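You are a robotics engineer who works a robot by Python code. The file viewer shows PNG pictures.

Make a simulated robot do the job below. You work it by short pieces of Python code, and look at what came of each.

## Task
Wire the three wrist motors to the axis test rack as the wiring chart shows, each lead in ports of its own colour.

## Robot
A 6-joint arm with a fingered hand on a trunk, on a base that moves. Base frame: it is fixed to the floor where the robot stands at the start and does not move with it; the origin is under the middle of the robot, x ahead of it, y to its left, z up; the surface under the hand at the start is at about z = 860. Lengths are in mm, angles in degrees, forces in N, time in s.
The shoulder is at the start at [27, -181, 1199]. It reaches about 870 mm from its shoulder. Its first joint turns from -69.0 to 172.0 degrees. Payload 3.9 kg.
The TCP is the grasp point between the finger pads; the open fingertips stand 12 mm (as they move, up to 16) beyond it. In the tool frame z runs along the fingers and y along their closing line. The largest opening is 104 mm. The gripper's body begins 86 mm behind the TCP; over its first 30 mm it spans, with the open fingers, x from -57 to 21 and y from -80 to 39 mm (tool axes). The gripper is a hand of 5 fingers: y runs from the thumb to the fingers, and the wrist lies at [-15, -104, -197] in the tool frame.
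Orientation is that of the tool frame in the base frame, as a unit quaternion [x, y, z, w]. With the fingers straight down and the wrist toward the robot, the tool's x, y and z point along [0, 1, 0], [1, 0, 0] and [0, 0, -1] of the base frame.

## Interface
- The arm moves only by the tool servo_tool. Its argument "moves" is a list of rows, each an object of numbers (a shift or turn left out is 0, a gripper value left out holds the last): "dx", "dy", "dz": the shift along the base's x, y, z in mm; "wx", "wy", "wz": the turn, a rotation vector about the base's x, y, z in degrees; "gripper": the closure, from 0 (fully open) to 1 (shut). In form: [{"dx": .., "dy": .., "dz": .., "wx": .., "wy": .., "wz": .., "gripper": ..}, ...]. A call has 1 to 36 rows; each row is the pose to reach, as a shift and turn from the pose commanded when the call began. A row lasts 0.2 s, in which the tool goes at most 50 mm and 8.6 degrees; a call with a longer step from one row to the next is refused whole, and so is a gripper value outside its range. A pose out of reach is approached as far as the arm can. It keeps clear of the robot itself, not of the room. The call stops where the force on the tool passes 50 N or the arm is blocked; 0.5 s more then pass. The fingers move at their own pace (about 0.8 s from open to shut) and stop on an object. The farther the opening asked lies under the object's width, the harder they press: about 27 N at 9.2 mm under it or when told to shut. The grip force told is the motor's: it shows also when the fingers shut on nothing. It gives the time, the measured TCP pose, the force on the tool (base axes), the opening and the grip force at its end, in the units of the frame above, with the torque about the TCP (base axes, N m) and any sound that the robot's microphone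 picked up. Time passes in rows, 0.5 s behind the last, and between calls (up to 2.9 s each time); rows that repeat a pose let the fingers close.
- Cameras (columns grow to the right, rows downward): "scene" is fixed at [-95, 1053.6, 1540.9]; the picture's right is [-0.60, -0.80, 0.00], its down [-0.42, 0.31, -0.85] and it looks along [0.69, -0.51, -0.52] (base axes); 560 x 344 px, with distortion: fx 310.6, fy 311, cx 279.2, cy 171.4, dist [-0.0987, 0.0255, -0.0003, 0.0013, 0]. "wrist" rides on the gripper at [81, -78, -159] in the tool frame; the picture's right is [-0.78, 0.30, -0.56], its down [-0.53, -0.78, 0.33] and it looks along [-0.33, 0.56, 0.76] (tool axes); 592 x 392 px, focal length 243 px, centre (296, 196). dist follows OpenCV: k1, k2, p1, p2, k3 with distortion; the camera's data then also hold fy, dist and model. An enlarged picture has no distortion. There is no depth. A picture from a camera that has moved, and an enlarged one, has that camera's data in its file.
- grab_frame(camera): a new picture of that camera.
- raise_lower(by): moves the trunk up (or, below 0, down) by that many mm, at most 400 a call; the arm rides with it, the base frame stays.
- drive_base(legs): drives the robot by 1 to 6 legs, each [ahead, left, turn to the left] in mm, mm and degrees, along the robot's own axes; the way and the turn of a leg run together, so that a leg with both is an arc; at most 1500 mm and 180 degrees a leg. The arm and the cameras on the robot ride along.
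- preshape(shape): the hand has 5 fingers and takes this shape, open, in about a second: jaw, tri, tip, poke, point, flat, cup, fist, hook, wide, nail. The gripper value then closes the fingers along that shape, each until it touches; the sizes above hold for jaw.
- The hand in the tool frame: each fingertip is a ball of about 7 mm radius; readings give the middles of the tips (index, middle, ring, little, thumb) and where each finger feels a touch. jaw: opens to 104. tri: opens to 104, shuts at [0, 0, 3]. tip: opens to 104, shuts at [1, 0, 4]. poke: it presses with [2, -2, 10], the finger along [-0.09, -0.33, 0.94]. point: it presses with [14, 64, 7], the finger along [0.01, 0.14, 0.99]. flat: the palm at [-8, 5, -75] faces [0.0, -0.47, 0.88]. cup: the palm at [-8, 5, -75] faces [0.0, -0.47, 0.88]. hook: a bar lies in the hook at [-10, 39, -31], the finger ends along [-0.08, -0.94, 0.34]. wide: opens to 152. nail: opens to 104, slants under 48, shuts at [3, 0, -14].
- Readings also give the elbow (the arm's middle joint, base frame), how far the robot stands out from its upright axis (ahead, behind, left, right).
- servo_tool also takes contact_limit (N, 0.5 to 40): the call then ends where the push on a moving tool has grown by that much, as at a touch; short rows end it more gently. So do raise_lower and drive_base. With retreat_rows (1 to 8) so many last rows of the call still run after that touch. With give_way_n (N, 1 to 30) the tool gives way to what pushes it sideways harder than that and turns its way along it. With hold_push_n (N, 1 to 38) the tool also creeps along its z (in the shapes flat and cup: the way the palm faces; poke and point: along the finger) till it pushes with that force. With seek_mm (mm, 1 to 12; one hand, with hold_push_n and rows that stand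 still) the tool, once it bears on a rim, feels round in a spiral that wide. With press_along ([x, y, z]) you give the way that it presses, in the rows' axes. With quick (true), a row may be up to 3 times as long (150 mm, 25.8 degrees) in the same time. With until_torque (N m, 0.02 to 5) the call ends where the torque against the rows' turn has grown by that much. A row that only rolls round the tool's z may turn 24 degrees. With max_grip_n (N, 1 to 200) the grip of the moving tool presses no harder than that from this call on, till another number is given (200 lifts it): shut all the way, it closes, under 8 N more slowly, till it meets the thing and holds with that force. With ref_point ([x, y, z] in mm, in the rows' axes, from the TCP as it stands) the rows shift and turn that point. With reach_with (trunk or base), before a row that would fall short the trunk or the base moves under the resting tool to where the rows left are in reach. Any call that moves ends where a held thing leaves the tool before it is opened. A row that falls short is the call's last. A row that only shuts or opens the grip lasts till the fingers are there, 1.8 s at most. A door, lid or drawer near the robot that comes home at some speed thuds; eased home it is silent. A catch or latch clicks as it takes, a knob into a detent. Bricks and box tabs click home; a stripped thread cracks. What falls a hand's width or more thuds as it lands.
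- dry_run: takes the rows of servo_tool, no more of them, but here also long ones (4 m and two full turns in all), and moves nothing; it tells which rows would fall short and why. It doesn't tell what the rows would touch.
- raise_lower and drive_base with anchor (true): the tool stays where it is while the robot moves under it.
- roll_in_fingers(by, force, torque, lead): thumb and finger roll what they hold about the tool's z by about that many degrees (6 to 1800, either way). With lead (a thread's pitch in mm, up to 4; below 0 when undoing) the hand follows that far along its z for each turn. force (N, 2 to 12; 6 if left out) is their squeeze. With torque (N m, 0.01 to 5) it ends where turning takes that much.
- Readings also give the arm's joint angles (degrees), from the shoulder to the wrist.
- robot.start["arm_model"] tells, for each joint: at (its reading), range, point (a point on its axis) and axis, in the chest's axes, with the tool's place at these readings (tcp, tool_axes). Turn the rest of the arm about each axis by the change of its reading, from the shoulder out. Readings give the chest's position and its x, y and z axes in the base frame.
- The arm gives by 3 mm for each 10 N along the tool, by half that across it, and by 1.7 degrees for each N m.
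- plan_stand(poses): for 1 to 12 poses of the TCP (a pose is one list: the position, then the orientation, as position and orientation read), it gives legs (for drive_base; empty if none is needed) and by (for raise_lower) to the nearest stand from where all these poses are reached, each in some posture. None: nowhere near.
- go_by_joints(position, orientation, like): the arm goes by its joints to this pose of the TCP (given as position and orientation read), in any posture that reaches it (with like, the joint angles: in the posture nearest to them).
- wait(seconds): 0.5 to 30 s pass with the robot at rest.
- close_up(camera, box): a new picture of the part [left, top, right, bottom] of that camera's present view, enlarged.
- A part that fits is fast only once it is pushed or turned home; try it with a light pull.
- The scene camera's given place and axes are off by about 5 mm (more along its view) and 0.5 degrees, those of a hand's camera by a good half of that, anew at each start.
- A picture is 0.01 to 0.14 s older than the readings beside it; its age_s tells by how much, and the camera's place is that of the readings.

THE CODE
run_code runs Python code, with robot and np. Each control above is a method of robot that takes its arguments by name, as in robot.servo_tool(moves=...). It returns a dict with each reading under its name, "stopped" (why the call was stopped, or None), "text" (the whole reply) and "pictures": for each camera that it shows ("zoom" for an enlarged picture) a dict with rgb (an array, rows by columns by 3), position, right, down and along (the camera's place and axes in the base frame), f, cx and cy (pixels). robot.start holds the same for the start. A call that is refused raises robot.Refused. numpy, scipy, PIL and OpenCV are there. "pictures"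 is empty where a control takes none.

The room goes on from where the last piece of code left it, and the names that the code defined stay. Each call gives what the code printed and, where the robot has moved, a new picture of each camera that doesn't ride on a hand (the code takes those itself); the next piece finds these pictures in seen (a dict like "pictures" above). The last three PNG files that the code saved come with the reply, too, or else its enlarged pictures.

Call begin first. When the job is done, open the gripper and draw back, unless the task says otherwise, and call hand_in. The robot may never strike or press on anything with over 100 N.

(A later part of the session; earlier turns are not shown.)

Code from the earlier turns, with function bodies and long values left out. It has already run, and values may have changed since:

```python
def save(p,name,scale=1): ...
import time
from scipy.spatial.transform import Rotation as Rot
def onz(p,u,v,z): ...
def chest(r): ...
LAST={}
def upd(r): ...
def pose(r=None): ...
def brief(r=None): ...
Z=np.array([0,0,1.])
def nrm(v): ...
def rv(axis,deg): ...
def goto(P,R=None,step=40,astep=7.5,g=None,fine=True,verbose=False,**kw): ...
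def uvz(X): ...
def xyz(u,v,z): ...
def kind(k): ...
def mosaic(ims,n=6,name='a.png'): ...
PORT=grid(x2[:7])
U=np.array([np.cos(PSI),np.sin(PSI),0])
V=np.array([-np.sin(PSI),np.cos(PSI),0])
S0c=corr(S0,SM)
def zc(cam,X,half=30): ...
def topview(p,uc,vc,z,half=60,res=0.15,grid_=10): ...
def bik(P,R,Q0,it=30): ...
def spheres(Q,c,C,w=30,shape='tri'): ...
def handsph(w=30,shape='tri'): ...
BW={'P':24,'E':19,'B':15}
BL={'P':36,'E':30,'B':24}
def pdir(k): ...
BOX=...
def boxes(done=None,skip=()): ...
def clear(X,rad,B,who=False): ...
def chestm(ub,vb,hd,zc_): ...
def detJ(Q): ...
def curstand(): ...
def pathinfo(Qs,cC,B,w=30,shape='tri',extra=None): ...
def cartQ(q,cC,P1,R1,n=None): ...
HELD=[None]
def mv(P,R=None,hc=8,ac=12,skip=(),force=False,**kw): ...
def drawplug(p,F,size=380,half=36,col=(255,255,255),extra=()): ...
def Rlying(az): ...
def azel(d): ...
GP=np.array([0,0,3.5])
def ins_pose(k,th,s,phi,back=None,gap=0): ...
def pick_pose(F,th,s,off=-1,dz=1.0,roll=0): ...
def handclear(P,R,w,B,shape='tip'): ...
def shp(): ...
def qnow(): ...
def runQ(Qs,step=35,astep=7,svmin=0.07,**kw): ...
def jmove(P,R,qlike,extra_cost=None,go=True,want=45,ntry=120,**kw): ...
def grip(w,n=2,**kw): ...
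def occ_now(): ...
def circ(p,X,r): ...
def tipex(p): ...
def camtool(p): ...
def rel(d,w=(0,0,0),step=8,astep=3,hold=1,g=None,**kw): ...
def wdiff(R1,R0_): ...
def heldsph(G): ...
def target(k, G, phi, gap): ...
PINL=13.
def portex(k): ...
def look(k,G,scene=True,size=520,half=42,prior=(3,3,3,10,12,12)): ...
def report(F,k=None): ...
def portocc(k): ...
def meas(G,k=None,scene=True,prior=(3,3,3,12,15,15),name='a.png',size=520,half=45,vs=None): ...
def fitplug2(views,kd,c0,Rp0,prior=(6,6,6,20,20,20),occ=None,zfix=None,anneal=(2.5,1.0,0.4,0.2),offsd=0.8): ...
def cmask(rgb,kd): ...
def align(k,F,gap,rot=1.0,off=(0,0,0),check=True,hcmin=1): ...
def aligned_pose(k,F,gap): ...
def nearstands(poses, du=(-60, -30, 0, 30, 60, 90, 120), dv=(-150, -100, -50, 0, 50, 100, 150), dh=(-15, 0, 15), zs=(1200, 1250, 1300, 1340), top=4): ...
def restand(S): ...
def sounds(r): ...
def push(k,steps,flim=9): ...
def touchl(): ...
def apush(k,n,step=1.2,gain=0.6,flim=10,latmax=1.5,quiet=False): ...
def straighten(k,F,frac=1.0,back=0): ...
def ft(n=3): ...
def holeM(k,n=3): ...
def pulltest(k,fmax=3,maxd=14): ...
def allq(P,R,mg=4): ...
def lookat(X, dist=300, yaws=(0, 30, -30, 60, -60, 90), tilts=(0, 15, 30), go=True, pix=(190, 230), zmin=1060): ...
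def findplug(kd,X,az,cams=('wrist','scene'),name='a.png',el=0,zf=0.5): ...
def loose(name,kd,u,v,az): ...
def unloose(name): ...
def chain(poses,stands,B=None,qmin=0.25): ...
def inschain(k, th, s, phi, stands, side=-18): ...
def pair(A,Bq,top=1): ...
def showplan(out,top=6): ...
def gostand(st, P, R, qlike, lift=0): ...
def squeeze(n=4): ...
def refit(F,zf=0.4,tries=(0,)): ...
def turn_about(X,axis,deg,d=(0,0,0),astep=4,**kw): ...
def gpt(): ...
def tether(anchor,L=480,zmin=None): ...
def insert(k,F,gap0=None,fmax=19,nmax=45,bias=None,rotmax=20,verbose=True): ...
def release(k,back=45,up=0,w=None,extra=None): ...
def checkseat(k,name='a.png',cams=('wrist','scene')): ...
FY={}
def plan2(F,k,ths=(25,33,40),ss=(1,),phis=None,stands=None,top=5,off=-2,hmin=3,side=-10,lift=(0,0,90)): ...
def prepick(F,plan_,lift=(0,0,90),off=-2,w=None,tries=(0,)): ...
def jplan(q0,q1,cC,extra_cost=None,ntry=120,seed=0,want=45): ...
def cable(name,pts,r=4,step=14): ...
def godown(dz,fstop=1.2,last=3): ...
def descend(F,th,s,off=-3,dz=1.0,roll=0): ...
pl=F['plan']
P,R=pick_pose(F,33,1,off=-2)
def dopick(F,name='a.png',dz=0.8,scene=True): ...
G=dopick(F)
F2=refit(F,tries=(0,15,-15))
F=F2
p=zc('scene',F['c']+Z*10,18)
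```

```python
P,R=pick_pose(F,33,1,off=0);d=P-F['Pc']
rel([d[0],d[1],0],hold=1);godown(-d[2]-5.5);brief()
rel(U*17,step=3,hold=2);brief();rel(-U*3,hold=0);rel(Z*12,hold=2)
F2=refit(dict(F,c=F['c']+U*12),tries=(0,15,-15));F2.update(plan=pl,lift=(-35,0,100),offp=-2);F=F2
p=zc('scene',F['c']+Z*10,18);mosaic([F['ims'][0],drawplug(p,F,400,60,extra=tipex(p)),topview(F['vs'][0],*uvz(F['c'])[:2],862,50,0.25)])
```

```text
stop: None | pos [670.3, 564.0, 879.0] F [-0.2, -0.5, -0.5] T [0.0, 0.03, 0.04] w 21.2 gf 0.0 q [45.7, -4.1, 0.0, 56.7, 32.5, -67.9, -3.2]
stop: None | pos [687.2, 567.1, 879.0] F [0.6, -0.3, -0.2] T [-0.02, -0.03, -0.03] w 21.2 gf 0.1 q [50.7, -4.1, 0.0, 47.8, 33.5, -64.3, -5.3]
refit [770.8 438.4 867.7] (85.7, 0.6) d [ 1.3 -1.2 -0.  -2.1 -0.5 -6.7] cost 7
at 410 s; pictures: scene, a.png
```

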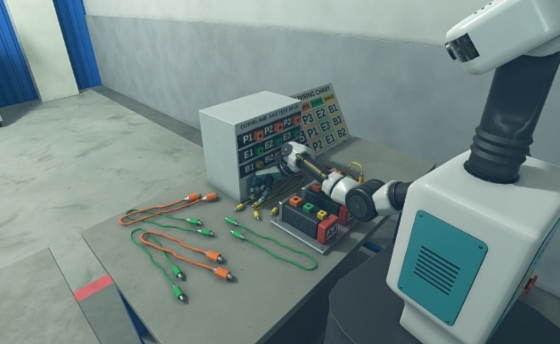

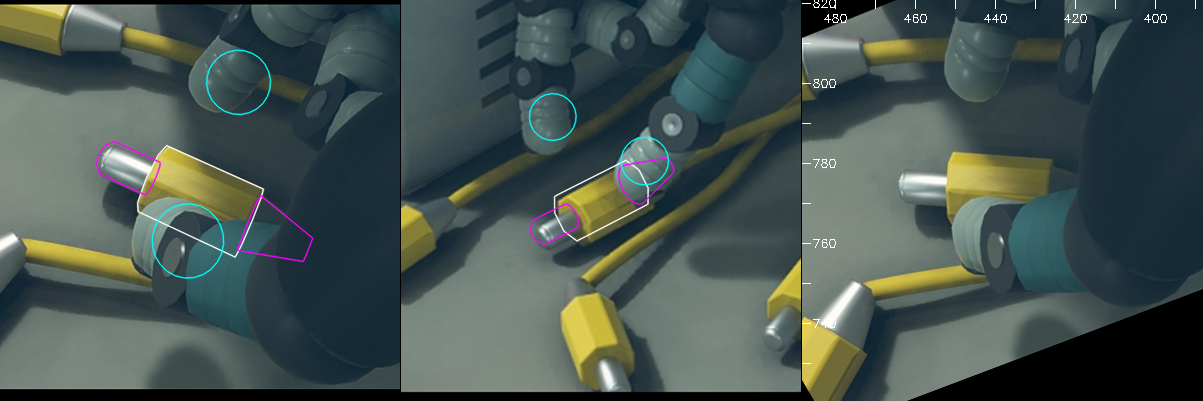

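```python
P,R=pick_pose(dict(F,R=Rlying(92)),33,1,off=-2);d=P-F['Pc']
print(handclear(P-U*4,R,42,boxes(skip=('table',))))
rel([d[0],d[1],0],hold=1);left=godown(-d[2],fstop=1.5,last=7);print(left,LAST['mean force'])
for w_ in (27,33,39): grip(w_,2)
rel(-U*6,step=2,hold=1);brief();rel(Z*16,hold=1);rel(U*6,hold=0);grip(21,3)
F2=refit(F,tries=(0,15,-15));F2.update(plan=pl,lift=(-35,0,100),offp=-2);F=F2
p=zc('scene',F['c']+Z*10,18);mosaic([F['ims'][0],drawplug(p,F,400,60,extra=tipex(p)),topview(F['vs'][0],*uvz(F['c'])[:2],862,50,0.25)])
```

```text
(5.8, 'rack', 4)
1 [-0.33, 0.06, 3.43]
stop: None | pos [676.5, 562.5, 874.9] F [1.3, -0.6, 2.6] T [-0.02, 0.05, 0.03] w 36.9 gf 0.0 q [47.5, -3.8, 0.0, 52.7, 33.3, -66.1, -4.5]
refit [768.8 437.9 867.7] (83.2, 0.3) d [-0.6  2.   0.   0.6 -0.3 -2.5] cost 5
at 425 s; pictures: scene, a.png
```

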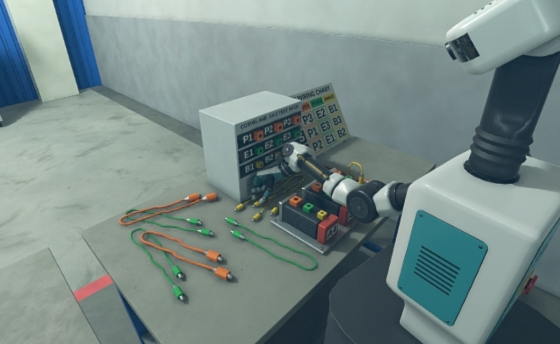

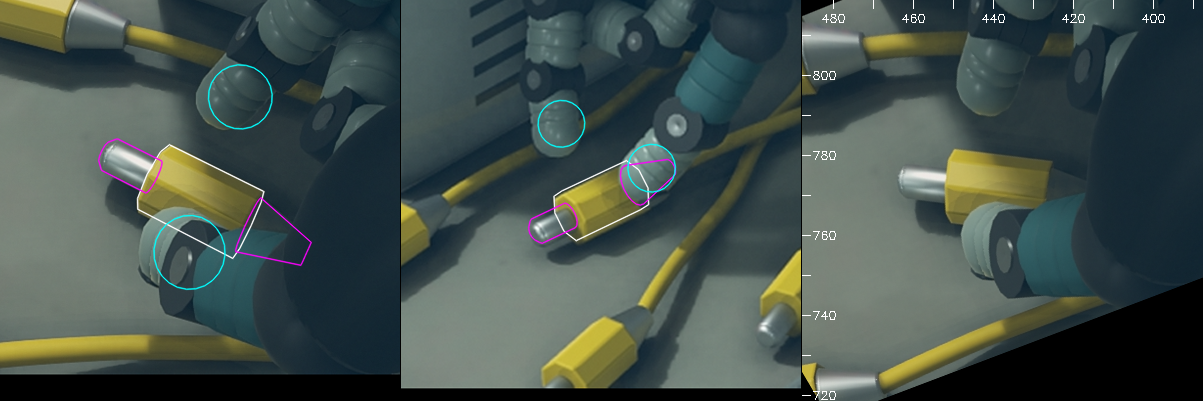

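```python
P,R=pick_pose(F,33,1,off=-2);print(handclear(P,R,22,boxes(skip=('table',))),cartQ(qnow(),chest(LAST),P,R)[-1])
G=dopick(F)
```

```text
(13.5, 'rack', 4) [ 43.   -6.1  58.8  24.7 -61.9   6.6]
  down: z 872.5 (aim 871.2) left 0.0 F [-0.1 -0.4  1.1] 
  grip w 10.7 gf 12.2 F [-0.2, -0.3, 0.5] [1.7, 12.2, 4.4] [1.4, -12.5, 2.2] ['touch: [[0.7, 8.2, 4.0], -, -, -, [1.0, -8.1, 2.4]]']
in hand c [ 1.2 -0.   6.1] theta 33.7 side -1.7 | sd [0.1 0.4 0.7 2.8 1.1 0.8] cost 15
  plug axis lies 1.5 beyond the tips, centre 2.5 ahead
stop: None | pos [645.4, 555.8, 972.8] F [0.0, 0.1, -0.2] T [-0.01, 0.01, 0.01] w 10.9 gf 12.6 q [39.9, -7.3, 0.0, 83.0, 20.4, -81.6, 15.1]
at 437 s; pictures: scene, a.png
```

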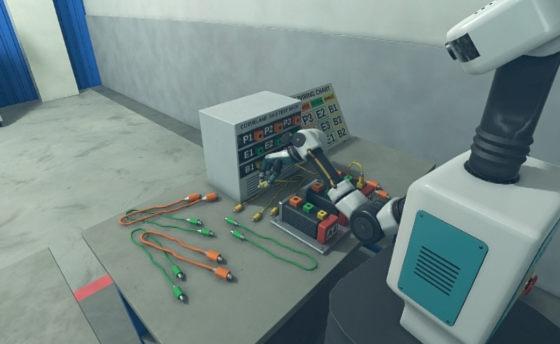

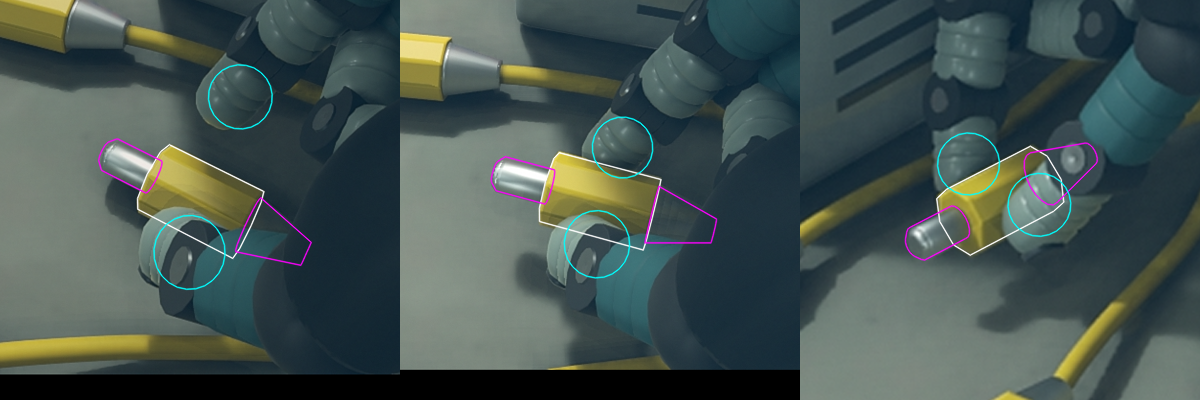

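```python
def showpath(I,G,n=9):
    idx=np.linspace(0,len(I['P'])-1,n).astype(int)
    print(' '.join('(%d,%d,%d|%d,%d)'%(*uvz(I['P'][i]),*azel(I['R'][i]@G['Rt'][:,0])) for i in idx),'flips',int((np.diff(np.sign(I['det']))!=0).sum()))
def turncost(I): return np.degrees(Rot.from_matrix(I['R'][1:]@I['R'][:-1].transpose(0,2,1)).magnitude()).sum()*2
P,R=pose();mv(P+Z*60-U*20,R)
_,a,b,(s_,th,phi,_)=G['plan'];P,R=target('A5B',G,phi,60)
Qs,I=jmove(P,R,b['qs'][0],extra_cost=lambda I:turncost(I)+tether(xyz(750,300,900),380)(I),go=False);showpath(I,G)
```

```text
path n 33 bad 0 hand 51 arm 73 self 18 sv 0.20 uvz [ 500.  300. 1031.] [ 712.  433. 1046.] q [  11.   64.  115.  125.  -72. -125.]
code23:64: RuntimeWarning: invalid value encountered in arcsin
  def azel(d): return round(float(np.degrees(np.arctan2(d@V,d@U))),1),round(float(np.degrees(np.arcsin(d[2]))),1)
Traceback (most recent call last):
  File "code70", line 8, in <module>
    Qs,I=jmove(P,R,b['qs'][0],extra_cost=lambda I:turncost(I)+tether(xyz(750,300,900),380)(I),go=False);showpath(I,G)
                                                                                                        ~~~~~~~~^^^^^
  File "code70", line 4, in showpath
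    print(' '.join('(%d,%d,%d|%d,%d)'%(*uvz(I['P'][i]),*azel(I['R'][i]@G['Rt'][:,0])) for i in idx),'flips',int((np.diff(np.sign(I['det']))!=0).sum()))
          ~~~~~~~~^^^^^^^^^^^^^^^^^^^^^^^^^^^^^^^^^^^^^^^^^^^^^^^^^^^^^^^^^^^^^^^^^^^^^^^^^^^^^^^^^
  File "code70", line 4, in <genexpr>
    print(' '.join('(%d,%d,%d|%d,%d)'%(*uvz(I['P'][i]),*azel(I['R'][i]@G['Rt'][:,0])) for i in idx),'flips',int((np.diff(np.sign(I['det']))!=0).sum()))
                   ~~~~~~~~~~~~~~~~~~^~~~~~~~~~~~~~~~~~~~~~~~~~~~~~~~~~~~~~~~~~~~~~~~
ValueError: cannot convert float NaN to integer
at 438 s; pictures: scene
```

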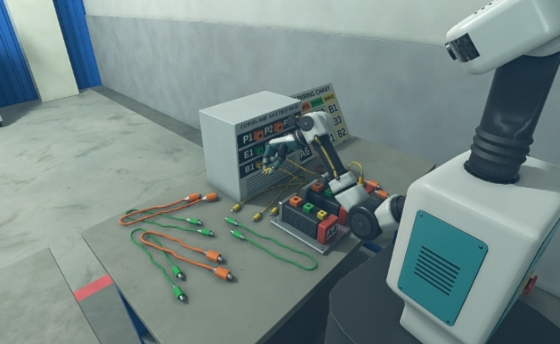

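```python
def azel(d): return round(float(np.degrees(np.arctan2(d@V,d@U))),1),round(float(np.degrees(np.arcsin(np.clip(d[2],-1,1)))),1)
showpath(I,G)
def pathposes(I,n=6): return [(I['P'][i],I['R'][i]) for i in np.linspace(0,len(I['P'])-1,n).astype(int)[1:]]
def carrystand(I,k,G,phi,**kw):
    ps=pathposes(I);return nearstands(ps+[target(k,G,phi,-16)],**kw)
S=carrystand(I,'A5B',G,phi,du=(-100,-70,-40,0),dv=(-100,-50,0,50,100),dh=(-15,0,15),zs=(1220,1260,1300,1340))
```

```text
(711,433,1033|85,-1) (692,423,1030|102,-10) (675,412,1030|119,-21) (661,400,1033|137,-34) (649,390,1039|155,-47) (622,364,1041|175,-61) (565,341,1044|-153,-72) (529,315,1036|-150,-82) (500,299,1045|70,-90) flips 0
[  22.   605.6    5.2 1260. ] 0.87 0.66 0.66 [  -1.   70.   99.  131.  -63. -142.]
[  22.   555.6    5.2 1260. ] 0.86 0.66 0.66 [  -0.   65.  107.  122.  -59. -133.]
[  22.   705.6    5.2 1260. ] 0.84 0.66 0.66 [   6.   70.   78.  134.  -80. -152.]
[  22.   505.6    5.2 1260. ] 0.74 0.60 0.60 [   2.   56.  114.  109.  -60. -122.]
at 438 s; pictures: none, as the robot has not moved
```

```python
def followposes(ps,step=25,astep=6):
    cC=chest(LAST);q=qnow();QQ=[q[None]]
    for P,R in ps:
        Q=cartQ(q,cC,P,R)
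        if Q is None: raise RuntimeError('no path')
        QQ.append(Q[1:]);q=Q[-1]
    Qs=np.vstack(QQ);I=pathinfo(Qs,cC,boxes(),LAST['grip_width'],shp(),HELD[0]);print('follow: hand %.0f arm %.0f self %.0f sv %.2f mg %.0f'%(I['hand'].min(),I['arm'].min(),I['self'].min(),I['sv'].min(),I['mg'].min()))
    if I['hand'].min()<min(8,I['hand'][0]-3) or I['arm'].min()<12: raise RuntimeError('clearance')
    runQ(Qs,step=step,astep=astep);goto(*ps[-1])
def lineup(k,G,name='a.png',scene=True):
    G=meas(G,k,name=None,size=400,scene=scene);align(k,G,22);G=meas(G,k,name=None,size=400,scene=scene);align(k,G,7);G=meas(G,k,name=name,size=450,scene=scene);print('  off',G['off']);return G
def scenevis(X):
    c,C=chest(LAST);o=S0c['position'];pts=o+np.linspace(0,0.97,120)[:,None]*(X-o);Y=(pts-c)@C
    for lo,hi in (([-120,-125,-300],[115,125,60]),([-80,-90,60],[130,90,420])):
        if ((Y>np.array(lo)-5)&(Y<np.array(hi)+5)).all(1).any(): return False
    Xs,rad=spheres(qnow()[None],c,C);P,R=pose();H=handsph(LAST['grip_width'],shp());H=H[H[:,2]<-45];Xs=np.vstack([Xs[0],P+H[:,:3]@R.T]);rad=np.r_[rad-6,H[:,3]]
    return bool((np.linalg.norm(pts[:,None]-Xs[None],axis=2)-rad).min()>0)
restand(np.array([22,555.6,5.2,1260]));followposes(pathposes(I,9))
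sv_=scenevis(gpt());print(sv_);G=lineup('A5B',G,scene=sv_)
p=zc('scene',xyz(640,330,950),50);save(p,'b.png',2)
```

```text
stand [  22.   551.9    5.  1259.9]
stop: None | pos [625.9, 550.7, 1032.0] F [0.8, -0.3, -0.6] T [0.03, 0.01, 0.03] w 10.4 gf 12.4 q [48.0, 4.8, 0.0, 79.1, 22.2, -81.2, 26.7]
follow: hand 52 arm 73 self 54 sv 0.14 mg 17
True
in hand c [1.  0.3 7.2] theta 12.8 side 1.4 | sd [0.1 0.4 0.6 2.6 0.7 0.9] cost 74
  tip-port uvz [-7.2 -2.5 61.7] axis [-34. -13. -93.] tilt 21.3
  align turn 21.3 shift [ -2.5  -1.3 -40.2] | home: hand (21.5, 'm5', 0) arm 51 mg 2 sv 0.16
in hand c [0.3 0.3 7.7] theta 11.4 side -1.3 | sd [0.2 0.5 0.6 3.5 0.6 0.7] cost 93
  tip-port uvz [ 1.  -1.4 23.8] axis [   0.   -6. -100.] tilt 3.2
  align turn 3.2 shift [ -0.9  -0.1 -17. ] | home: hand (19.4, 'm6', 13) arm 45 mg 1 sv 0.20
in hand c [ 1.2 -0.1  7.5] theta 11.1 side 2.3 | sd [0.2 0.5 0.5 2.  0.5 0.7] cost 92
  tip-port uvz [-0.2  2.   6.2] axis [  -3.    6. -100.] tilt 3.7
  off [-0.8 -0.2 -0.6]
at 456 s; pictures: scene, a.png, b.png
```

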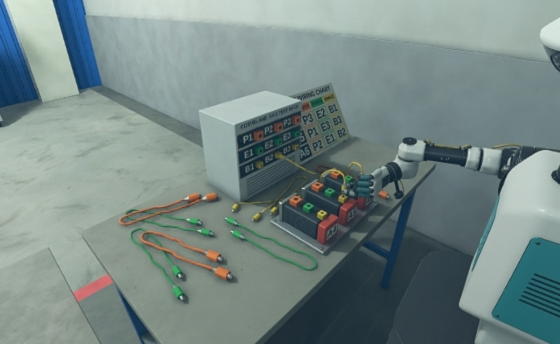

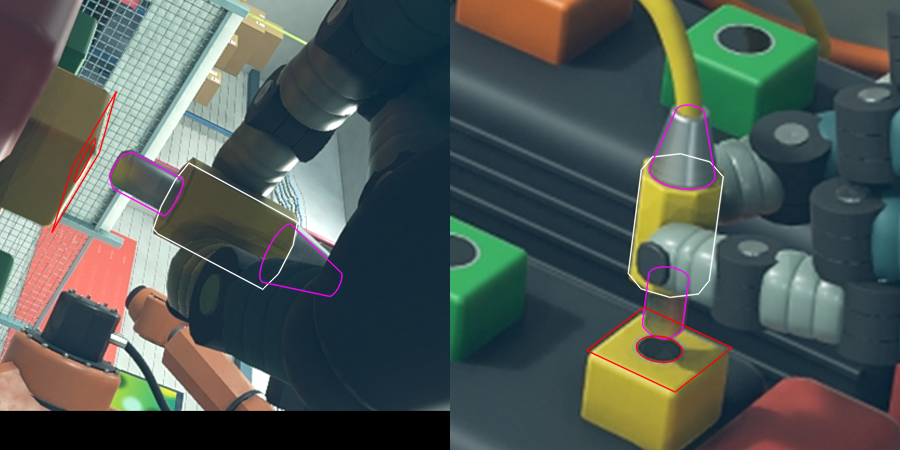

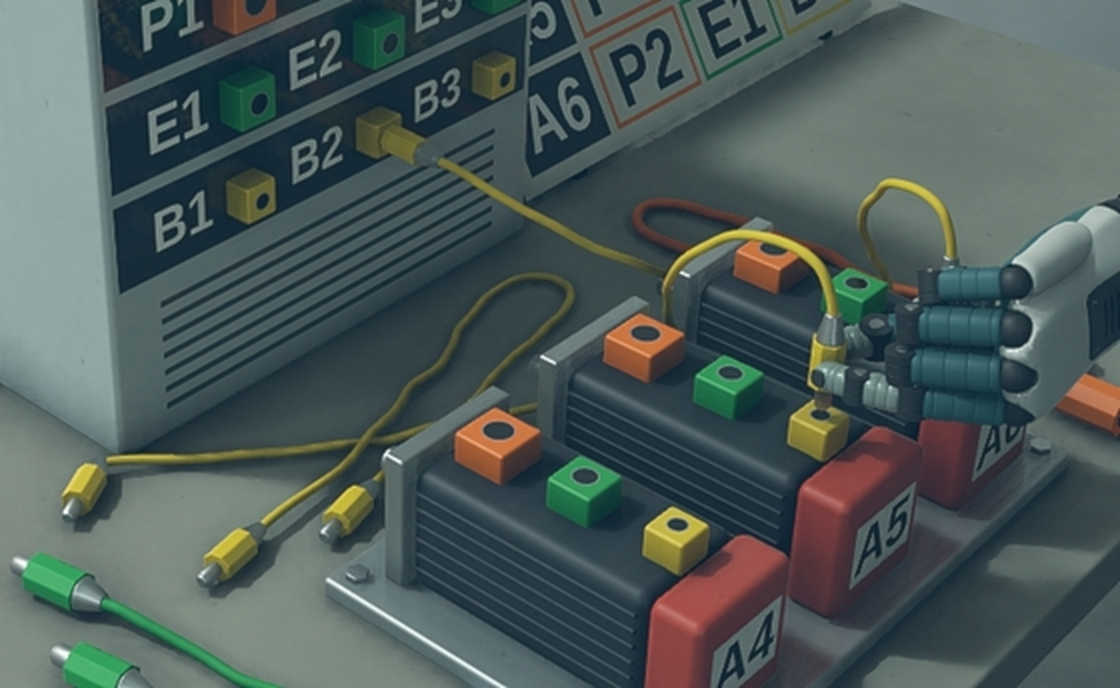

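```python
brief()
def rolls(k,G,degs=(-30,-20,-10,0,10,20,30)):
    P,R=pose();X=G['c'];d=pdir(k);cC=chest(LAST);gap=-(X+G['R'][:,0]*(BL[G['kd']]/2+PINL)-PORT[k])@d
    for dg in degs:
        Rr=rv(d,dg);P2=X+Rr@(P-X);Q=cartQ(qnow(),cC,P2,Rr@R);Q2=None if Q is None else cartQ(Q[-1],cC,P2+d*(gap+18),Rr@R)
        if Q2 is None: print(dg,'no');continue
        I=pathinfo(Q2,cC,boxes());print(dg,Q2[-1].round(),'mg %.0f arm %.0f self %.0f sv %.2f'%(I['mg'].min(),I['arm'].min(),I['self'].min(),I['sv'].min()),handclear(P2+d*(gap+14),Rr@R,LAST['grip_width']+3,boxes(skip=(k,)),shp()))
rolls('A5B',G)
```

```text
stop: None | pos [438.0, 382.5, 990.5] F [0.1, -0.9, -0.3] T [0.0, -0.02, 0.0] w 10.3 gf 12.3 q [-7.3, 69.0, 0.0, 101.7, 151.0, -51.5, -171.6]
-30 [  25.   44.   70.  125. -107. -166.] mg 6 arm -9 self 145 sv 0.26 (-4.1, 'plugA6B', 37)
-20 [  14.   50.   81.  131.  -91. -165.] mg 7 arm 9 self 167 sv 0.27 (5.9, 'Lo3b2', 48)
-10 [   4.   57.   91.  138.  -73. -167.] mg 5 arm 30 self 188 sv 0.25 (16.8, 'Lo3b2', 48)
0 [  -6.   63.   99.  145.  -54. -171.] mg 1 arm 44 self 209 sv 0.20 (19.4, 'm6', 13)
10 no
20 no
30 no
at 456 s; pictures: none, as the robot has not moved
```

```python
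S=nearstands([aligned_pose('A5B',G,20),aligned_pose('A5B',G,-16)],du=(-60,-30,0,30),dv=(-200,-150,-100,-50,0,50),dh=(-20,-10,0,10),zs=(1220,1260,1300,1340)) 
_oldpq=None
import inspect
c_=[]
for dv in (-200,-150,-100,-50,0):
  for dh in (-20,-10,0):
    for z in (1260,1320):
        st=np.array(curstand())+[0,dv,dh,0];st[3]=z;cC=chestm(*st);P,R=aligned_pose('A5B',G,-14);Q,e=bik((cC[1].T@(P-cC[0]))[None],(cC[1].T@R)[None],qnow()[None],50)
        if e[0]<0.5:
            I=pathinfo(Q,cC,boxes());c_.append((min(I['mg'][0]/25,I['arm'][0]/50,I['self'][0]/40,I['sv'][0]/0.15),st,Q[0].round(),I['det'][0]>0))
for x in sorted(c_,key=lambda x:-x[0])[:6]:print(x)
print(detJ(qnow()[None]))
```

```text
[ -37.9  501.9   -5.  1220. ] 1.26 1.02 0.67 [  21.   29.  101.  100.  -75. -142.]
[  -7.9  501.9   -5.  1220. ] 1.24 1.02 0.60 [  16.   33.  108.  104.  -70. -141.]
[  22.1  551.9  -15.  1220. ] 1.24 0.98 0.68 [  23.   25.  101.  102.  -84. -143.]
[  52.1  551.9  -15.  1220. ] 1.24 1.02 0.62 [  18.   30.  107.  106.  -80. -143.]
(np.float64(0.9962000564336847), array([  22.1,  501.9,   -5. , 1260. ]), array([   8.,   34.,  108.,  106.,  -68., -147.]), np.False_)
(np.float64(0.9686631169430825), array([  22.1,  451.9,    5. , 1260. ]), array([  -5.,   48.,  118.,  112.,  -47., -148.]), np.False_)
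(np.float64(0.9197107913358537), array([  22.1,  401.9,    5. , 1320. ]), array([  -4.,   27.,  113.,   95.,  -57., -149.]), np.False_)
(np.float64(0.8658867204710561), array([  22.1,  401.9,    5. , 1260. ]), array([  -3.,   33.,  122.,   94.,  -54., -138.]), np.False_)
(np.float64(0.8426736408916881), array([  22.1,  451.9,   -5. , 1260. ]), array([   7.,   25.,  113.,   95.,  -70., -142.]), np.False_)
(np.float64(0.7432846305387), array([  22.1,  551.9,   -5. , 1260. ]), array([   9.,   42.,  101.,  115.,  -69., -153.]), np.False_)
(array([-0.5]), array([0.2]))
at 456 s; pictures: none, as the robot has not moved
```

```python
rel(Z*18,hold=0);restand(np.array([22,502,-5,1260]))
G=lineup('A5B',G,scene=scenevis(gpt()),name='b.png')
def finish(k,G,rel_kw={},**kw):
    ok=insert(k,G,**kw)
    if ok:
        ok=pulltest(k)
        if ok: release(k,**rel_kw)
    checkseat(k);return ok
finish('A5B',G)
```

```text
stand [  19.8  499.8   -4.9 1260.4]
stop: None | pos [438.7, 381.6, 1007.4] F [1.1, 0.0, 0.2] T [0.03, 0.02, -0.02] w 9.9 gf 11.9 q [10.5, 37.9, 0.0, 110.2, 109.7, -66.4, -140.5]
in hand c [ 0.5 -0.3  7.5] theta 7.8 side 3.0 | sd [0.2 0.6 0.6 3.5 0.6 0.7] cost 109
  tip-port uvz [-2.1  1.4 23.6] axis [  -9.    3. -100.] tilt 5.6
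  align turn 5.6 shift [-0.4 -0.6 -1.9] | home: hand (18.2, 'm6', 13) arm 44 mg 19 sv 0.35
in hand c [0.2 0.3 8.2] theta 6.8 side 0.0 | sd [0.2 0.6 0.5 3.1 0.6 0.7] cost 122
  tip-port uvz [ 0.2 -1.1 22.1] axis [   1.   -5. -100.] tilt 2.8
  align turn 2.8 shift [  0.   -0.1 -15.2] | home: hand (14.7, 'm6', 13) arm 39 mg 18 sv 0.36
in hand c [ 0.8 -0.5  6.9] theta 6.6 side 1.0 | sd [0.3 0.6 0.6 3.1 0.6 0.7] cost 101
  tip-port uvz [ 0.1 -0.4  8.4] axis [  -1.    1. -100.] tilt 1.0
  off [-1.1  0.4 -1.5]
   1.2 mv [ 0.   0.2 -3. ] F [0.6 0.5 1.6] M [ -4.   7. -13.] rot [0. 0. 0.] gf 12 thumb 2  
   2.8 mv [-0.3  0.6 -3.4] F [ 0.4 -0.5  3.2] M [ 8. 29. 22.] rot [0. 0. 0.] gf 26 thumb 1  
   3.9 mv [ 0.2  0.7 -4.9] F [ 0.7 -0.6  3.8] M [10. 26. -2.] rot [0. 1. 0.] gf 27 thumb 1  
   5.0 mv [ 0.8  0.2 -6. ] F [-0.2  0.1  3.2] M [10.  6.  7.] rot [0. 1. 0.] gf 27 thumb 1  
   6.1 mv [ 0.5  1.  -6.3] F [ 0.3 -0.4  3.6] M [-22.  23.   0.] rot [0. 1. 0.] gf 27 thumb 1  
   7.2 mv [ 1.2  0.9 -8.2] F [ 0.3 -0.3  4.3] M [-4. 19. -0.] rot [-0.  2.  0.] gf 27 thumb 1  
   8.3 mv [ 1.5  1.  -8.7] F [-0.2 -0.2  5.6] M [ 7. -8. -7.] rot [-0.  2.  0.] gf 27 thumb 1  
   9.4 mv [ 1.3  1.9 -8. ] F [ 0.2 -0.3  6.1] M [  1.  19. -11.] rot [-0.  2.  0.] gf 27 thumb 1  
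  10.5 mv [ 1.6  2.1 -8.5] F [-0.1 -0.2  7.3] M [-26.  26.   3.] rot [-0.  2.  0.] gf 27 thumb 1  
  11.6 mv [ 1.   0.8 -8.8] F [-0.1 -0.5  9.5] M [  5.   8. -11.] rot [-1.  2.  0.] gf 27 thumb 1  
  12.7 mv [ 0.7  0.7 -9. ] F [-0.2 -0.3 10.4] M [ -9.  23. -17.] rot [-1.  2.  0.] gf 27 thumb 1  
  13.8 mv [  0.8   2.4 -10. ] F [-0.6 -0.5 11.8] M [-13.   9.  -7.] rot [-1.  3.  0.] gf 27 thumb 1  
  14.9 mv [  0.7   2.2 -10.3] F [ 0.1 -0.6 14. ] M [-12.  25. -14.] rot [-1.  3.  0.] gf 27 thumb 1  
  16.0 mv [  1.2   1.6 -11.9] F [ 0.5 -0.5 12.1] M [-21.  13.  11.] rot [-1.  3.  0.] gf 27 thumb 1  ['heard: snap']
  snap depth cmd 16.0 moved [  1.2   1.6 -11.9] F [ 0.5 -0.5 12.1]
  pull: cmd 9.0 moved [ 1.  -0.6  1. ] F [-1.3  1.3 -6.2]
  released; F [-0.3  0.2 -0.1]
at 493 s; pictures: scene, b.png, a.png
```

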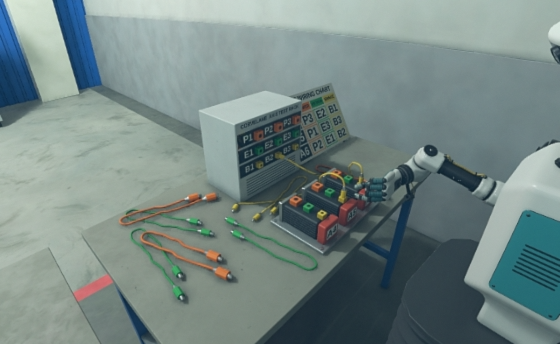

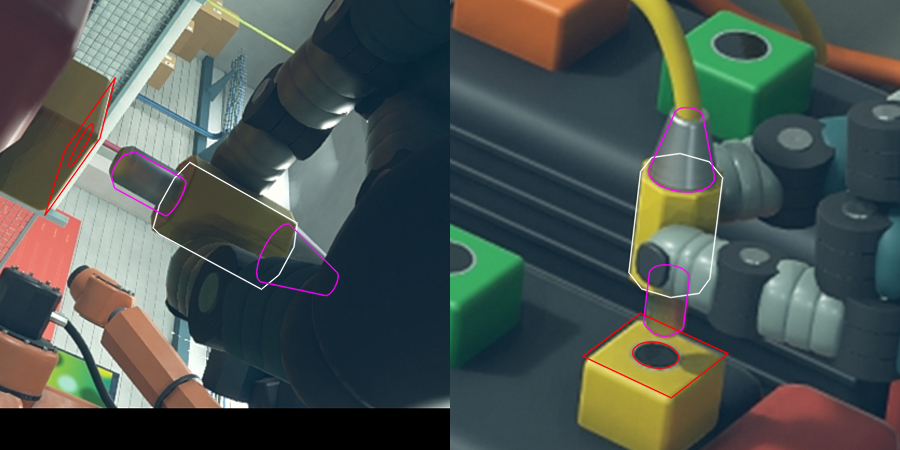

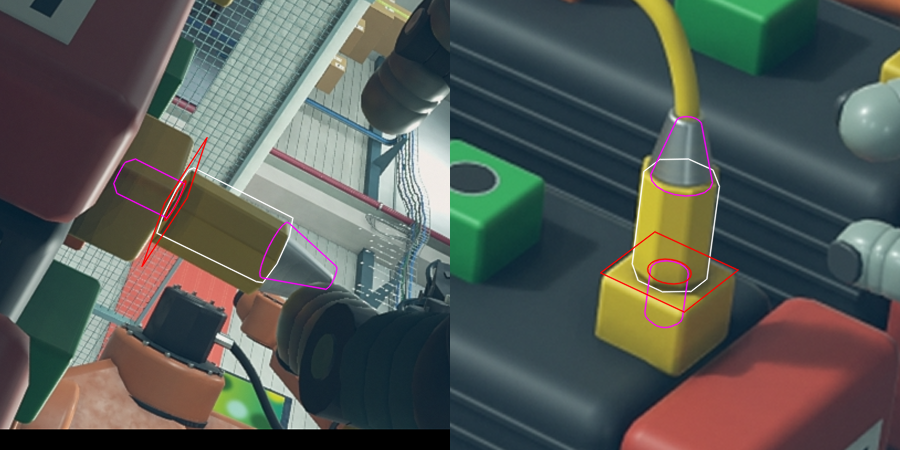

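```python
cable('A5B',[(504,302,995),(512,298,1025),(545,285,1030),(590,260,990)],r=2)
P,R=pose();mv(P+Z*130,R)
p=zc('scene',xyz(735,420,865),26);save(p,'a.png',2)
print(uvz(onz(p,85/2,490/2,868)))
```

```text
[782.1 550.2 868. ]
at 495 s; pictures: scene, a.png
```

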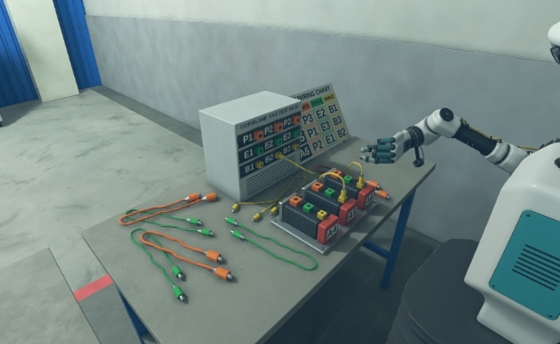

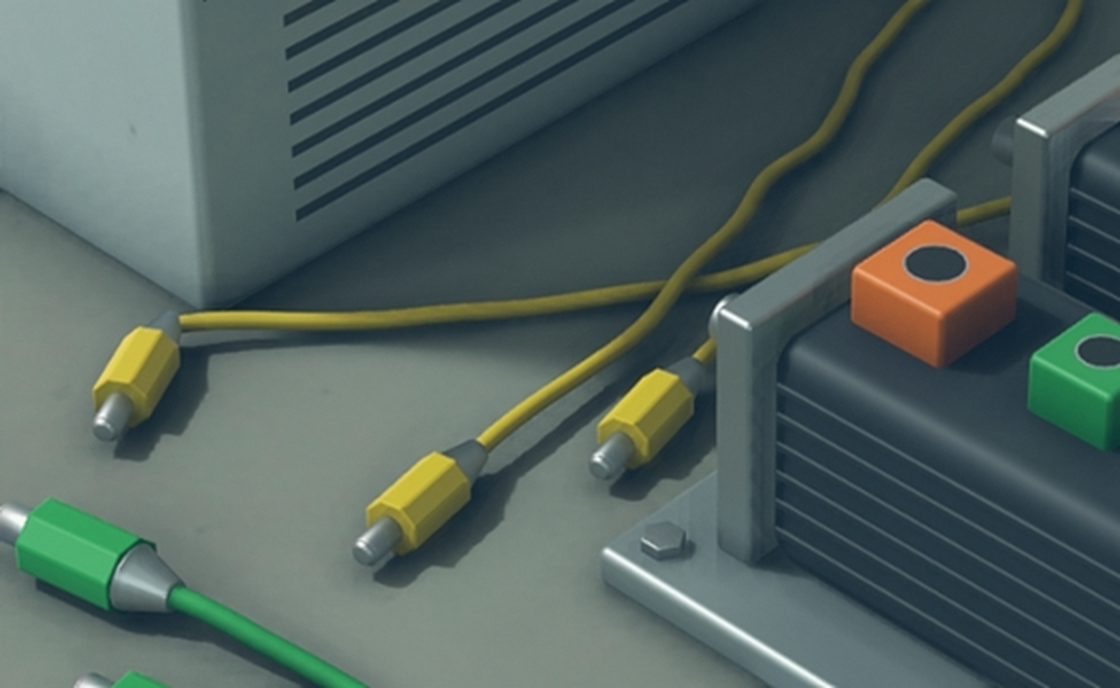

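```python
def sfit(kd,p,px,px_tip,sc=2,name=None):
    z=860.3+BW[kd]/2;X=onz(p,px[0]/sc,px[1]/sc,z);az=azel(nrm(onz(p,px_tip[0]/sc,px_tip[1]/sc,z)-X))[0];return findplug(kd,X,az,cams=('scene',),name=name,zf=0.2)
FY['y1']=sfit('B',p,(136,372),(104,430));FY['y3']=sfit('B',p,(420,502),(362,552));FY['y4']=sfit('B',p,(646,416),(600,466))
mosaic([FY[n]['ims'][0] for n in('y1','y3','y4')])
PA=plan2(FY['y4'],'A4B',lift=(0,10,100),ths=(33,40));PB=plan2(FY['y3'],'A4B',lift=(0,0,100),ths=(33,40))
```

```text
plug [810.  509.5 867.8] (118.3, -1.3) off [0. 0. 0.] cost 5
plug [714.8 494.4 867.8] (98.9, -2.1) off [0. 0. 0.] cost 4
plug [696.6 428.5 867.8] (103.1, -2.0) off [0. 0. 0.] cost 7
s 1 th 33 (-9.0, 's4', 10) 0
s 1 th 40 (-7.3, 's4', 10) 0
s 1 th 33 (12.8, 'f4', 46) 0
s 1 th 40 (3.4, 'f4', 46) 0
at 495 s; pictures: a.png
```

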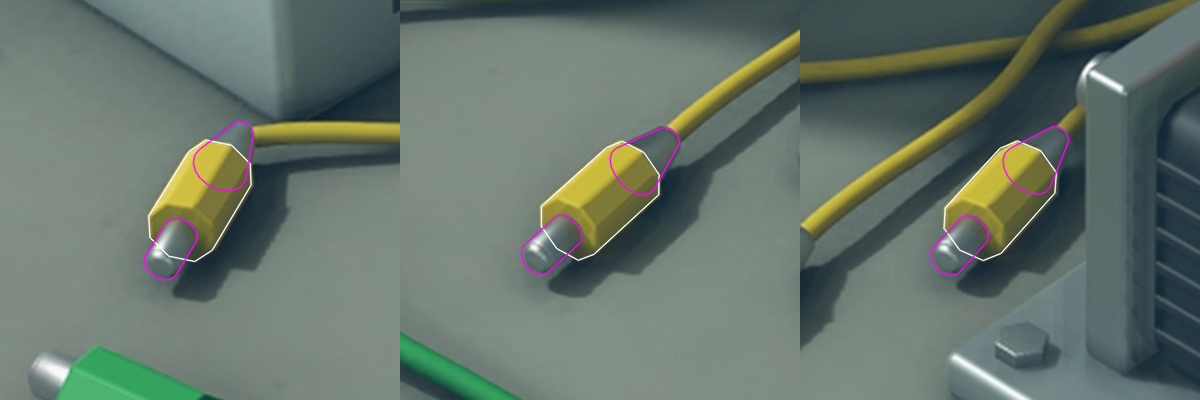

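```python
loose('g3a','E',762,567,15);loose('g3b','E',696,596,15)
ST4=[(ub,vb,hd,zc_) for ub in(0,60,120) for vb in range(200,801,75) for hd in(-30,-15,0,15,30) for zc_ in (1340,1270,1200)]
t=time.time();PB=plan2(FY['y3'],'A4B',lift=(0,0,100),ths=(15,25,33),stands=ST4,phis=(-60,-30,0,30));print(time.time()-t)
```

```text
s 1 th 15 (16.0, 'plate', 10) 96
s 1 th 25 (14.4, 'plate', 10) 79
s 1 th 33 (12.8, 'f4', 46) 0
0 0.43 (1, 15, -60, (15.7, 'm4')) (0, 800, 15, 1270) [ 48.  35.  58.  44. -75.  -7.] [ 48.  35.  58.  44. -75.  -7.] [-24.  40. 115. -43. -52.   7.] 0.48 0.58 True
1 0.42 (1, 15, -30, (15.7, 'm4')) (120, 725, -15, 1270) [  47.    5.   62. -149.   79.  161.] [  47.    5.   62. -149.   79.  161.] [ -17.   36.  120. -128.   20.   81.] 0.45 0.51 True
2 0.40 (1, 15, 0, (15.7, 'm4')) (60, 800, -15, 1200) [ 69.  -1.  48.  25. -83. -14.] [ 69.  -1.  48.  25. -83. -14.] [   4.   57.  116.  110.  -40. -130.] 0.48 0.95 True
3 0.31 (1, 15, 30, (15.7, 'm4')) (0, 575, 0, 1200) [ 64.  -9.  56.   9. -80.   4.] [ 64.  -9.  56.   9. -80.   4.] [  11.   40.  119.  101.  -61. -128.] 0.47 0.75 True
4 0.25 (1, 25, 0, (16.1, 'm4')) (0, 500, 30, 1340) [ 30.  23.  76.  32. -65.  23.] [ 30.  23.  76.  32. -65.  23.] [-33.  28. 125.   7. -20. -56.] 0.31 0.46 True
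11.624486207962036
at 495 s; pictures: none, as the robot has not moved
```

```python
def scan(k,done,ths=(10,20,30,40),s=1,shape='tri',phis=range(-150,181,15)):
    B=boxes(done,skip=(k,)+tuple(n for n in BOX if n[0] in'CL'))
    print(k,'s',s,'done',list(done));print('    ',' '.join('%4d'%p for p in phis))
    for th in ths: print('%4d'%th,' '.join('%4d'%handclear(*ins_pose(k,th,s,phi,back=BL[kind(k)]/2+2),BW[kind(k)]+8,B,shape)[0] for phi in phis))
D0=['A5B','A6B','B2','B3']
scan('A5P',D0);scan('A5P',D0+['A4B']);scan('A5E',D0+['A5P']);scan('A5E',D0+['A4B']);scan('A5E',D0+['A4B','A5P']);scan('A4E',D0+['A4B','A5P','A5E']);scan('A6E',D0+['A4B','A5P','A5E'])
```

```text
A5P s 1 done ['A5B', 'A6B', 'B2', 'B3']
     -150 -135 -120 -105  -90  -75  -60  -45  -30  -15    0   15   30   45   60   75   90  105  120  135  150  165  180
  10   14   14   11   11    5  -22  -10    8  -10  -17  -19  -20  -12    6    5    5    7    3  -10  -11  -30  -17  -16
  20   15   14   14   14   14  -11   -4    8   -8   -8   -5   -9   -6    8    8    8    9   13  -17  -15  -28  -15   -7
  30   15   15   15   15   15   15   15   11    3    5   10    9   12   11   10   10   11   14  -32   -9  -35  -15  -18
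  40   16   15   15   15   15   15   16   17   16   20   21   21   16   13   12   12   13   15   -3   -1  -13  -11   -7
A5P s 1 done ['A5B', 'A6B', 'B2', 'B3', 'A4B']
     -150 -135 -120 -105  -90  -75  -60  -45  -30  -15    0   15   30   45   60   75   90  105  120  135  150  165  180
  10   14   14   11   11    5  -22  -10    8  -10  -17  -19  -20  -12    6    5    5    7    3  -10  -11  -30  -17  -16
  20   15   14   14   14   14  -11   -4    8   -8   -8   -5   -9   -6    8    8    8    9   13  -17  -15  -28  -15   -7
  30   15   15   15   15   15   15   15   11    3    5   10    9   12   11   10   10   11   14  -32   -9  -35  -15  -18
  40   16   15   15   15   15   15   16   17   16   20   21   21   16   13   12   12   13   15   -3   -1  -13  -11   -7
A5E s 1 done ['A5B', 'A6B', 'B2', 'B3', 'A5P']
     -150 -135 -120 -105  -90  -75  -60  -45  -30  -15    0   15   30   45   60   75   90  105  120  135  150  165  180
  10  -10  -19   -9   -4    2    1   -5  -13   -7    3    3    2   -5  -22  -10    2    1   -3  -10  -18  -11   -8   -8
  20  -14  -18  -10   -4    2    1   -6  -12   -8    2   11    3   -4  -12   -5    1    1   -3  -11  -17  -12   -4    0
  30   -9  -18  -14   -4    1    1   -8  -11   -9    0   13    3   -5  -13   -5    0    0   -3  -12  -15  -21   -6    4
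  40  -12  -19   -9   -7    0    1   -9   -9   -3    5   17    5   -4  -13   -4    1    0   -4  -13  -17  -11   -6    7
A5E s 1 done ['A5B', 'A6B', 'B2', 'B3', 'A4B']
     -150 -135 -120 -105  -90  -75  -60  -45  -30  -15    0   15   30   45   60   75   90  105  120  135  150  165  180
  10    3    2    1    2  -19  -17   -5  -13   -7    3    3    2   -5  -22  -10    2    1    8    8    5  -10    5   13
  20    6    4    4    4   -1   -3   -6  -12   -8    2   11    3   -4  -12   -5    1    6   11   11   11   -6   16   16
  30    8    7    6    7    6    1   -8  -11   -9    0   13    3   -5  -13   -5    0    6   10   14   14  -21   17   17
  40   11    9    8    8    6    1   -9   -9   -3    5   17    5   -4  -13   -4    1    6    9   15   17   -5   17   17
A5E s 1 done ['A5B', 'A6B', 'B2', 'B3', 'A4B', 'A5P']
     -150 -135 -120 -105  -90  -75  -60  -45  -30  -15    0   15   30   45   60   75   90  105  120  135  150  165  180
  10  -10  -19   -9   -4  -19  -17   -5  -13   -7    3    3    2   -5  -22  -10    2    1   -3  -10  -18  -11   -8   -8
  20  -14  -18  -10   -4   -1   -3   -6  -12   -8    2   11    3   -4  -12   -5    1    1   -3  -11  -17  -12   -4    0
  30   -9  -18  -14   -4    1    1   -8  -11   -9    0   13    3   -5  -13   -5    0    0   -3  -12  -15  -21   -6    4
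  40  -12  -19   -9   -7    0    1   -9   -9   -3    5   17    5   -4  -13   -4    1    0   -4  -13  -17  -11   -6    7
A4E s 1 done ['A5B', 'A6B', 'B2', 'B3', 'A4B', 'A5P', 'A5E']
     -150 -135 -120 -105  -90  -75  -60  -45  -30  -15    0   15   30   45   60   75   90  105  120  135  150  165  180
  10    3    2    1    2    3    1   -5  -13   -7    3    3    2   -5  -22  -32  -30  -24  -21   -2    6    6    5   13
  20    6    4    4    4    5    1   -6  -12   -8    2   11    3   -4  -20  -20  -20  -25  -15    0   11   13   16   16
  30    8    7    6    7    6    1   -8  -11   -9    0   13    3   -5  -13   -5   -1    0    4    9   14   16   17   17
  40   11    9    8    8    6    1   -9   -9   -3    5   17    5   -4  -13   -4    1    6    9   15   17   17   17   17
A6E s 1 done ['A5B', 'A6B', 'B2', 'B3', 'A4B', 'A5P', 'A5E']
     -150 -135 -120 -105  -90  -75  -60  -45  -30  -15    0   15   30   45   60   75   90  105  120  135  150  165  180
  10   -4  -27  -32  -30  -19  -17   -5  -13   -7    3    3    2   -5  -14   -5    2    7    8    8    6  -11    5    3
  20   -4  -26  -20  -20  -18   -3   -6  -12   -8    2   11    3   -4  -12   -5    1    6   11   11   11   -6   16   11
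  30    8    0    0   -6    6    1   -8  -11   -9    0   13    3   -5  -13   -5    0    6   10   14   14  -19    8   -4
  40   11    9    8    2    6    1   -9   -9   -3    5   17    5   -4  -13   -4    1    6    9   15   17   -5   15    5
at 495 s; pictures: none, as the robot has not moved
```

```python
D1=['A4B','A5B','A6B','B1','B2','B3','A4E','A5E','A6E','E1','E2','E3']
scan('A5P',D1,ths=(20,30,40));scan('A5P',D1,ths=(30,45),s=-1);scan('A4P',D1+['A5P'],ths=(20,30));scan('A6P',D1+['A5P'],ths=(20,30))
scan('E2',['B1','B2','B3','E1','E3'],ths=(10,20,30),phis=range(-90,106,15));scan('P2',D1+['P1','P3'],ths=(0,10,20,30),phis=range(-90,106,15))
```

```text
A5P s 1 done ['A4B', 'A5B', 'A6B', 'B1', 'B2', 'B3', 'A4E', 'A5E', 'A6E', 'E1', 'E2', 'E3']
     -150 -135 -120 -105  -90  -75  -60  -45  -30  -15    0   15   30   45   60   75   90  105  120  135  150  165  180
  20   15   14   14   10   -3  -11   -9  -16   -9   -8   -5   -9   -6  -13   -9   -3    2  -12  -24  -20  -34  -18  -34
  30   15   15   15    9    1   -2  -11  -14  -10   -1   10    0   -6  -14   -9   -3    2    1  -32  -15  -35  -15  -25
  40   16   15   15    9    1   -2  -12  -12   -4    4   15    4   -4  -13   -8   -2    1    4   -9   -1  -14  -11  -19
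A5P s -1 done ['A4B', 'A5B', 'A6B', 'B1', 'B2', 'B3', 'A4E', 'A5E', 'A6E', 'E1', 'E2', 'E3']
     -150 -135 -120 -105  -90  -75  -60  -45  -30  -15    0   15   30   45   60   75   90  105  120  135  150  165  180
  30  -19  -28  -25    6    2   -5  -12  -14  -12  -13  -17   -7   -1  -12  -12  -15   -9    9   11   14   15  -19  -14
  45   -6    3    2    4    0   -1   -8   -9  -13  -12  -10   -4    3   -5   -6   -5    0    7   14   16   16   17   11
A4P s 1 done ['A4B', 'A5B', 'A6B', 'B1', 'B2', 'B3', 'A4E', 'A5E', 'A6E', 'E1', 'E2', 'E3', 'A5P']
     -150 -135 -120 -105  -90  -75  -60  -45  -30  -15    0   15   30   45   60   75   90  105  120  135  150  165  180
  20   15   14   14   10    2   -3   -9  -16   -9   -8   -5   -9   -6  -16  -16  -22  -15  -12   -9  -34  -19  -14   15
  30   15   15   15    9    1   -2  -11  -14  -10   -1   10    0   -6  -14   -9   -3    2    2  -18  -17  -20  -15   14
A6P s 1 done ['A4B', 'A5B', 'A6B', 'B1', 'B2', 'B3', 'A4E', 'A5E', 'A6E', 'E1', 'E2', 'E3', 'A5P']
     -150 -135 -120 -105  -90  -75  -60  -45  -30  -15    0   15   30   45   60   75   90  105  120  135  150  165  180
  20   15   11  -22  -16  -15  -11   -9  -16   -9   -8   -5   -6   -5  -13   -9   -3    2    7   13   -5  -41  -14  -41
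  30   13   12   -1   -9    1   -2  -11  -14  -10   -1   10    0   -6  -14   -9   -3    2    6   12   -7  -24  -15  -28
E2 s 1 done ['B1', 'B2', 'B3', 'E1', 'E3']
      -90  -75  -60  -45  -30  -15    0   15   30   45   60   75   90  105
  10  -37  -21  -19  -31  -33    5   13    3    4    4    0  -15  -26  -26
  20  -18  -16  -14  -18  -18   12   18   15   14   13    0  -16  -13  -16
  30    0   -4   -6    4   12   16   19   19   18   16    2    0    0   -4
P2 s 1 done ['A4B', 'A5B', 'A6B', 'B1', 'B2', 'B3', 'A4E', 'A5E', 'A6E', 'E1', 'E2', 'E3', 'P1', 'P3']
      -90  -75  -60  -45  -30  -15    0   15   30   45   60   75   90  105
   0  -50  -34  -30  -31   13   13   13   15   16    9   -3  -18  -24  -36
  10  -37  -21  -19  -22   17   22   22   22   22   11   -3  -18  -24  -22
  20  -17  -20  -17  -10   17   22   22   22   22   11   -3  -19  -17  -20
  30   -4   -9  -10    0   16   23   23   23   22   12   -1   -5   -4   -9
at 495 s; pictures: none, as the robot has not moved
```

```python
pl=PB[4];print(pl[3],pl[1]['st'])
F=prepick(FY['y3'],pl,lift=(0,0,100),w=27);
I=pathinfo(qnow()[None],chest(LAST),boxes());print(I['arm'],I['hand'])
mosaic([F['ims'][0],topview(F['vs'][0],*uvz(F['c'])[:2],862,50,0.25)])
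```

```text
(1, 25, 0, (16.1, 'm4')) (0, 500, 30, 1340)
stand [   1.6  498.9   30.4 1339.8]
path n 33 bad 0 hand 54 arm 65 self 38 sv 0.21 uvz [493. 487. 972.] [ 715.  576. 1199.] q [ 30.  24.  76.  32. -65.  23.]
refit [716.7 493.  867.8] (100.2, 0.3) d [-1.7 -1.7  0.   0.2 -0.3  1.3] cost 7
[33.7] [20.2]
at 508 s; pictures: scene, a.png
```

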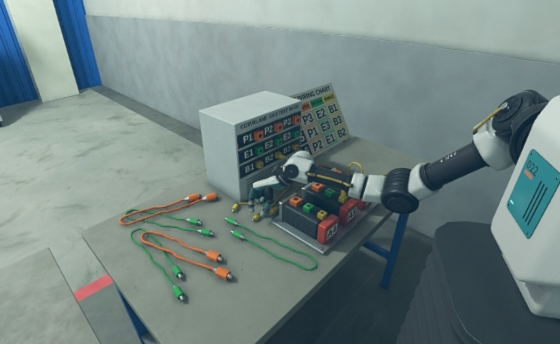

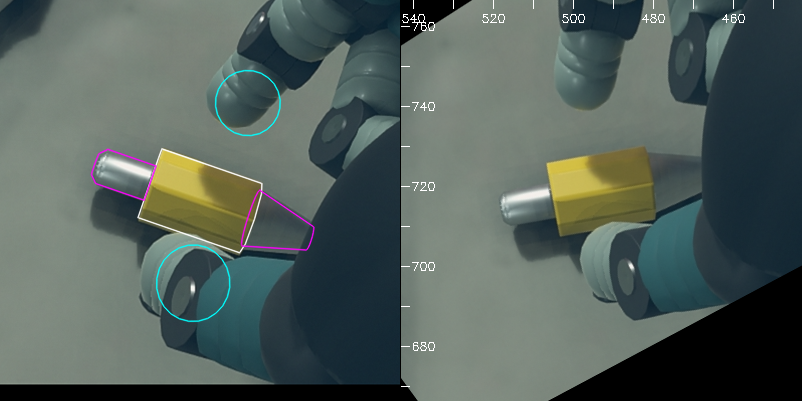

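```python
G=dopick(F,dz=0.3)
def carry(k,G,phi,via=(),gap=55,n=3):
    # Cartesian poses: the grip point passes the via points while the hand turns evenly
    P1,R1=target(k,G,phi,gap);P0,R0_=pose();pts=[P0]+[xyz(*v) for v in via]+[P1];L=np.r_[0,np.cumsum([np.linalg.norm(b-a) for a,b in zip(pts,pts[1:])])];w=Rot.from_matrix(R1@R0_.T).as_rotvec();out=[]
    for i in range(len(pts)-1):
        for s in np.arange(1,n+1)/n:
            t=(L[i]+(L[i+1]-L[i])*s)/L[-1];out.append((pts[i]+(pts[i+1]-pts[i])*s,Rot.from_rotvec(w*t).as_matrix()@R0_))
    B=boxes();H=np.vstack([handsph(LAST['grip_width'],shp()),HELD[0]])
    print('carry phi',phi,'turn %.0f'%np.degrees(np.linalg.norm(w)),'hand',min(clear(P+H[:,:3]@R.T,H[:,3],B,True) for P,R in out))
    return out
for phi in (-45,-20,0):
    ps=carry('A4B',G,phi,via=[(660,540,1020),(540,520,1040)]);S=nearstands(ps+[target('A4B',G,phi,-16)],du=(-40,0,40,80),dv=(-100,0,100,200),dh=(-45,-30,-15,0),zs=(1220,1280,1340),top=2)
```

```text
down: z 873.4 (aim 871.0) left 0.0 F [ 0.2 -0.5  2.5] 
  grip w 11.3 gf 12.3 F [0.4, -0.5, 2.5] [1.0, 12.4, 4.6] [0.8, -12.4, 3.3] ['touch: [[0.4, 7.8, 4.3], -, -, -, [0.0, -8.5, 4.9]]']
in hand c [-0.4  0.5  5.8] theta 25.9 side 1.4 | sd [0.1 0.4 0.8 3.3 1.1 0.8] cost 18
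  plug axis lies 2.2 beyond the tips, centre 0.7 ahead
stop: None | pos [618.8, 610.8, 971.1] F [0.3, 0.7, 0.5] T [0.04, 0.01, -0.02] w 11.0 gf 12.1 q [30.3, 24.6, 0.0, 75.8, 33.4, -65.1, 21.8]
carry phi -45 turn 95 hand (55.0, 'A4B', 50)
[ -38.3  399.   -14.7 1220. ] -9.00 -1.65 -1.65 [ -16.  -23.  113. -164.   36.   26.]
[ -38.3  399.   -14.7 1280. ] -9.00 -1.65 -1.65 [  -4.  -23.  106.  -45.  -25. -151.]
carry phi -20 turn 105 hand (55.0, 'A4B', 50)
[ -38.3  399.   -14.7 1220. ] -9.00 -1.65 -1.65 [  -1.  -23.  111. -164.   60.   41.]
[ -38.3  399.   -14.7 1280. ] -9.00 -1.65 -1.65 [  -2.  -23.  100. -164.   48.   43.]
carry phi 0 turn 115 hand (55.0, 'A4B', 50)
[ -38.3  399.   -14.7 1220. ] -9.00 -1.65 -1.65 [  11.  -23.  103. -155.   73.   44.]
[ -38.3  399.   -14.7 1280. ] -9.00 -1.65 -1.65 [   8.  -23.   93. -149.   63.   39.]
at 520 s; pictures: scene, a.png
```

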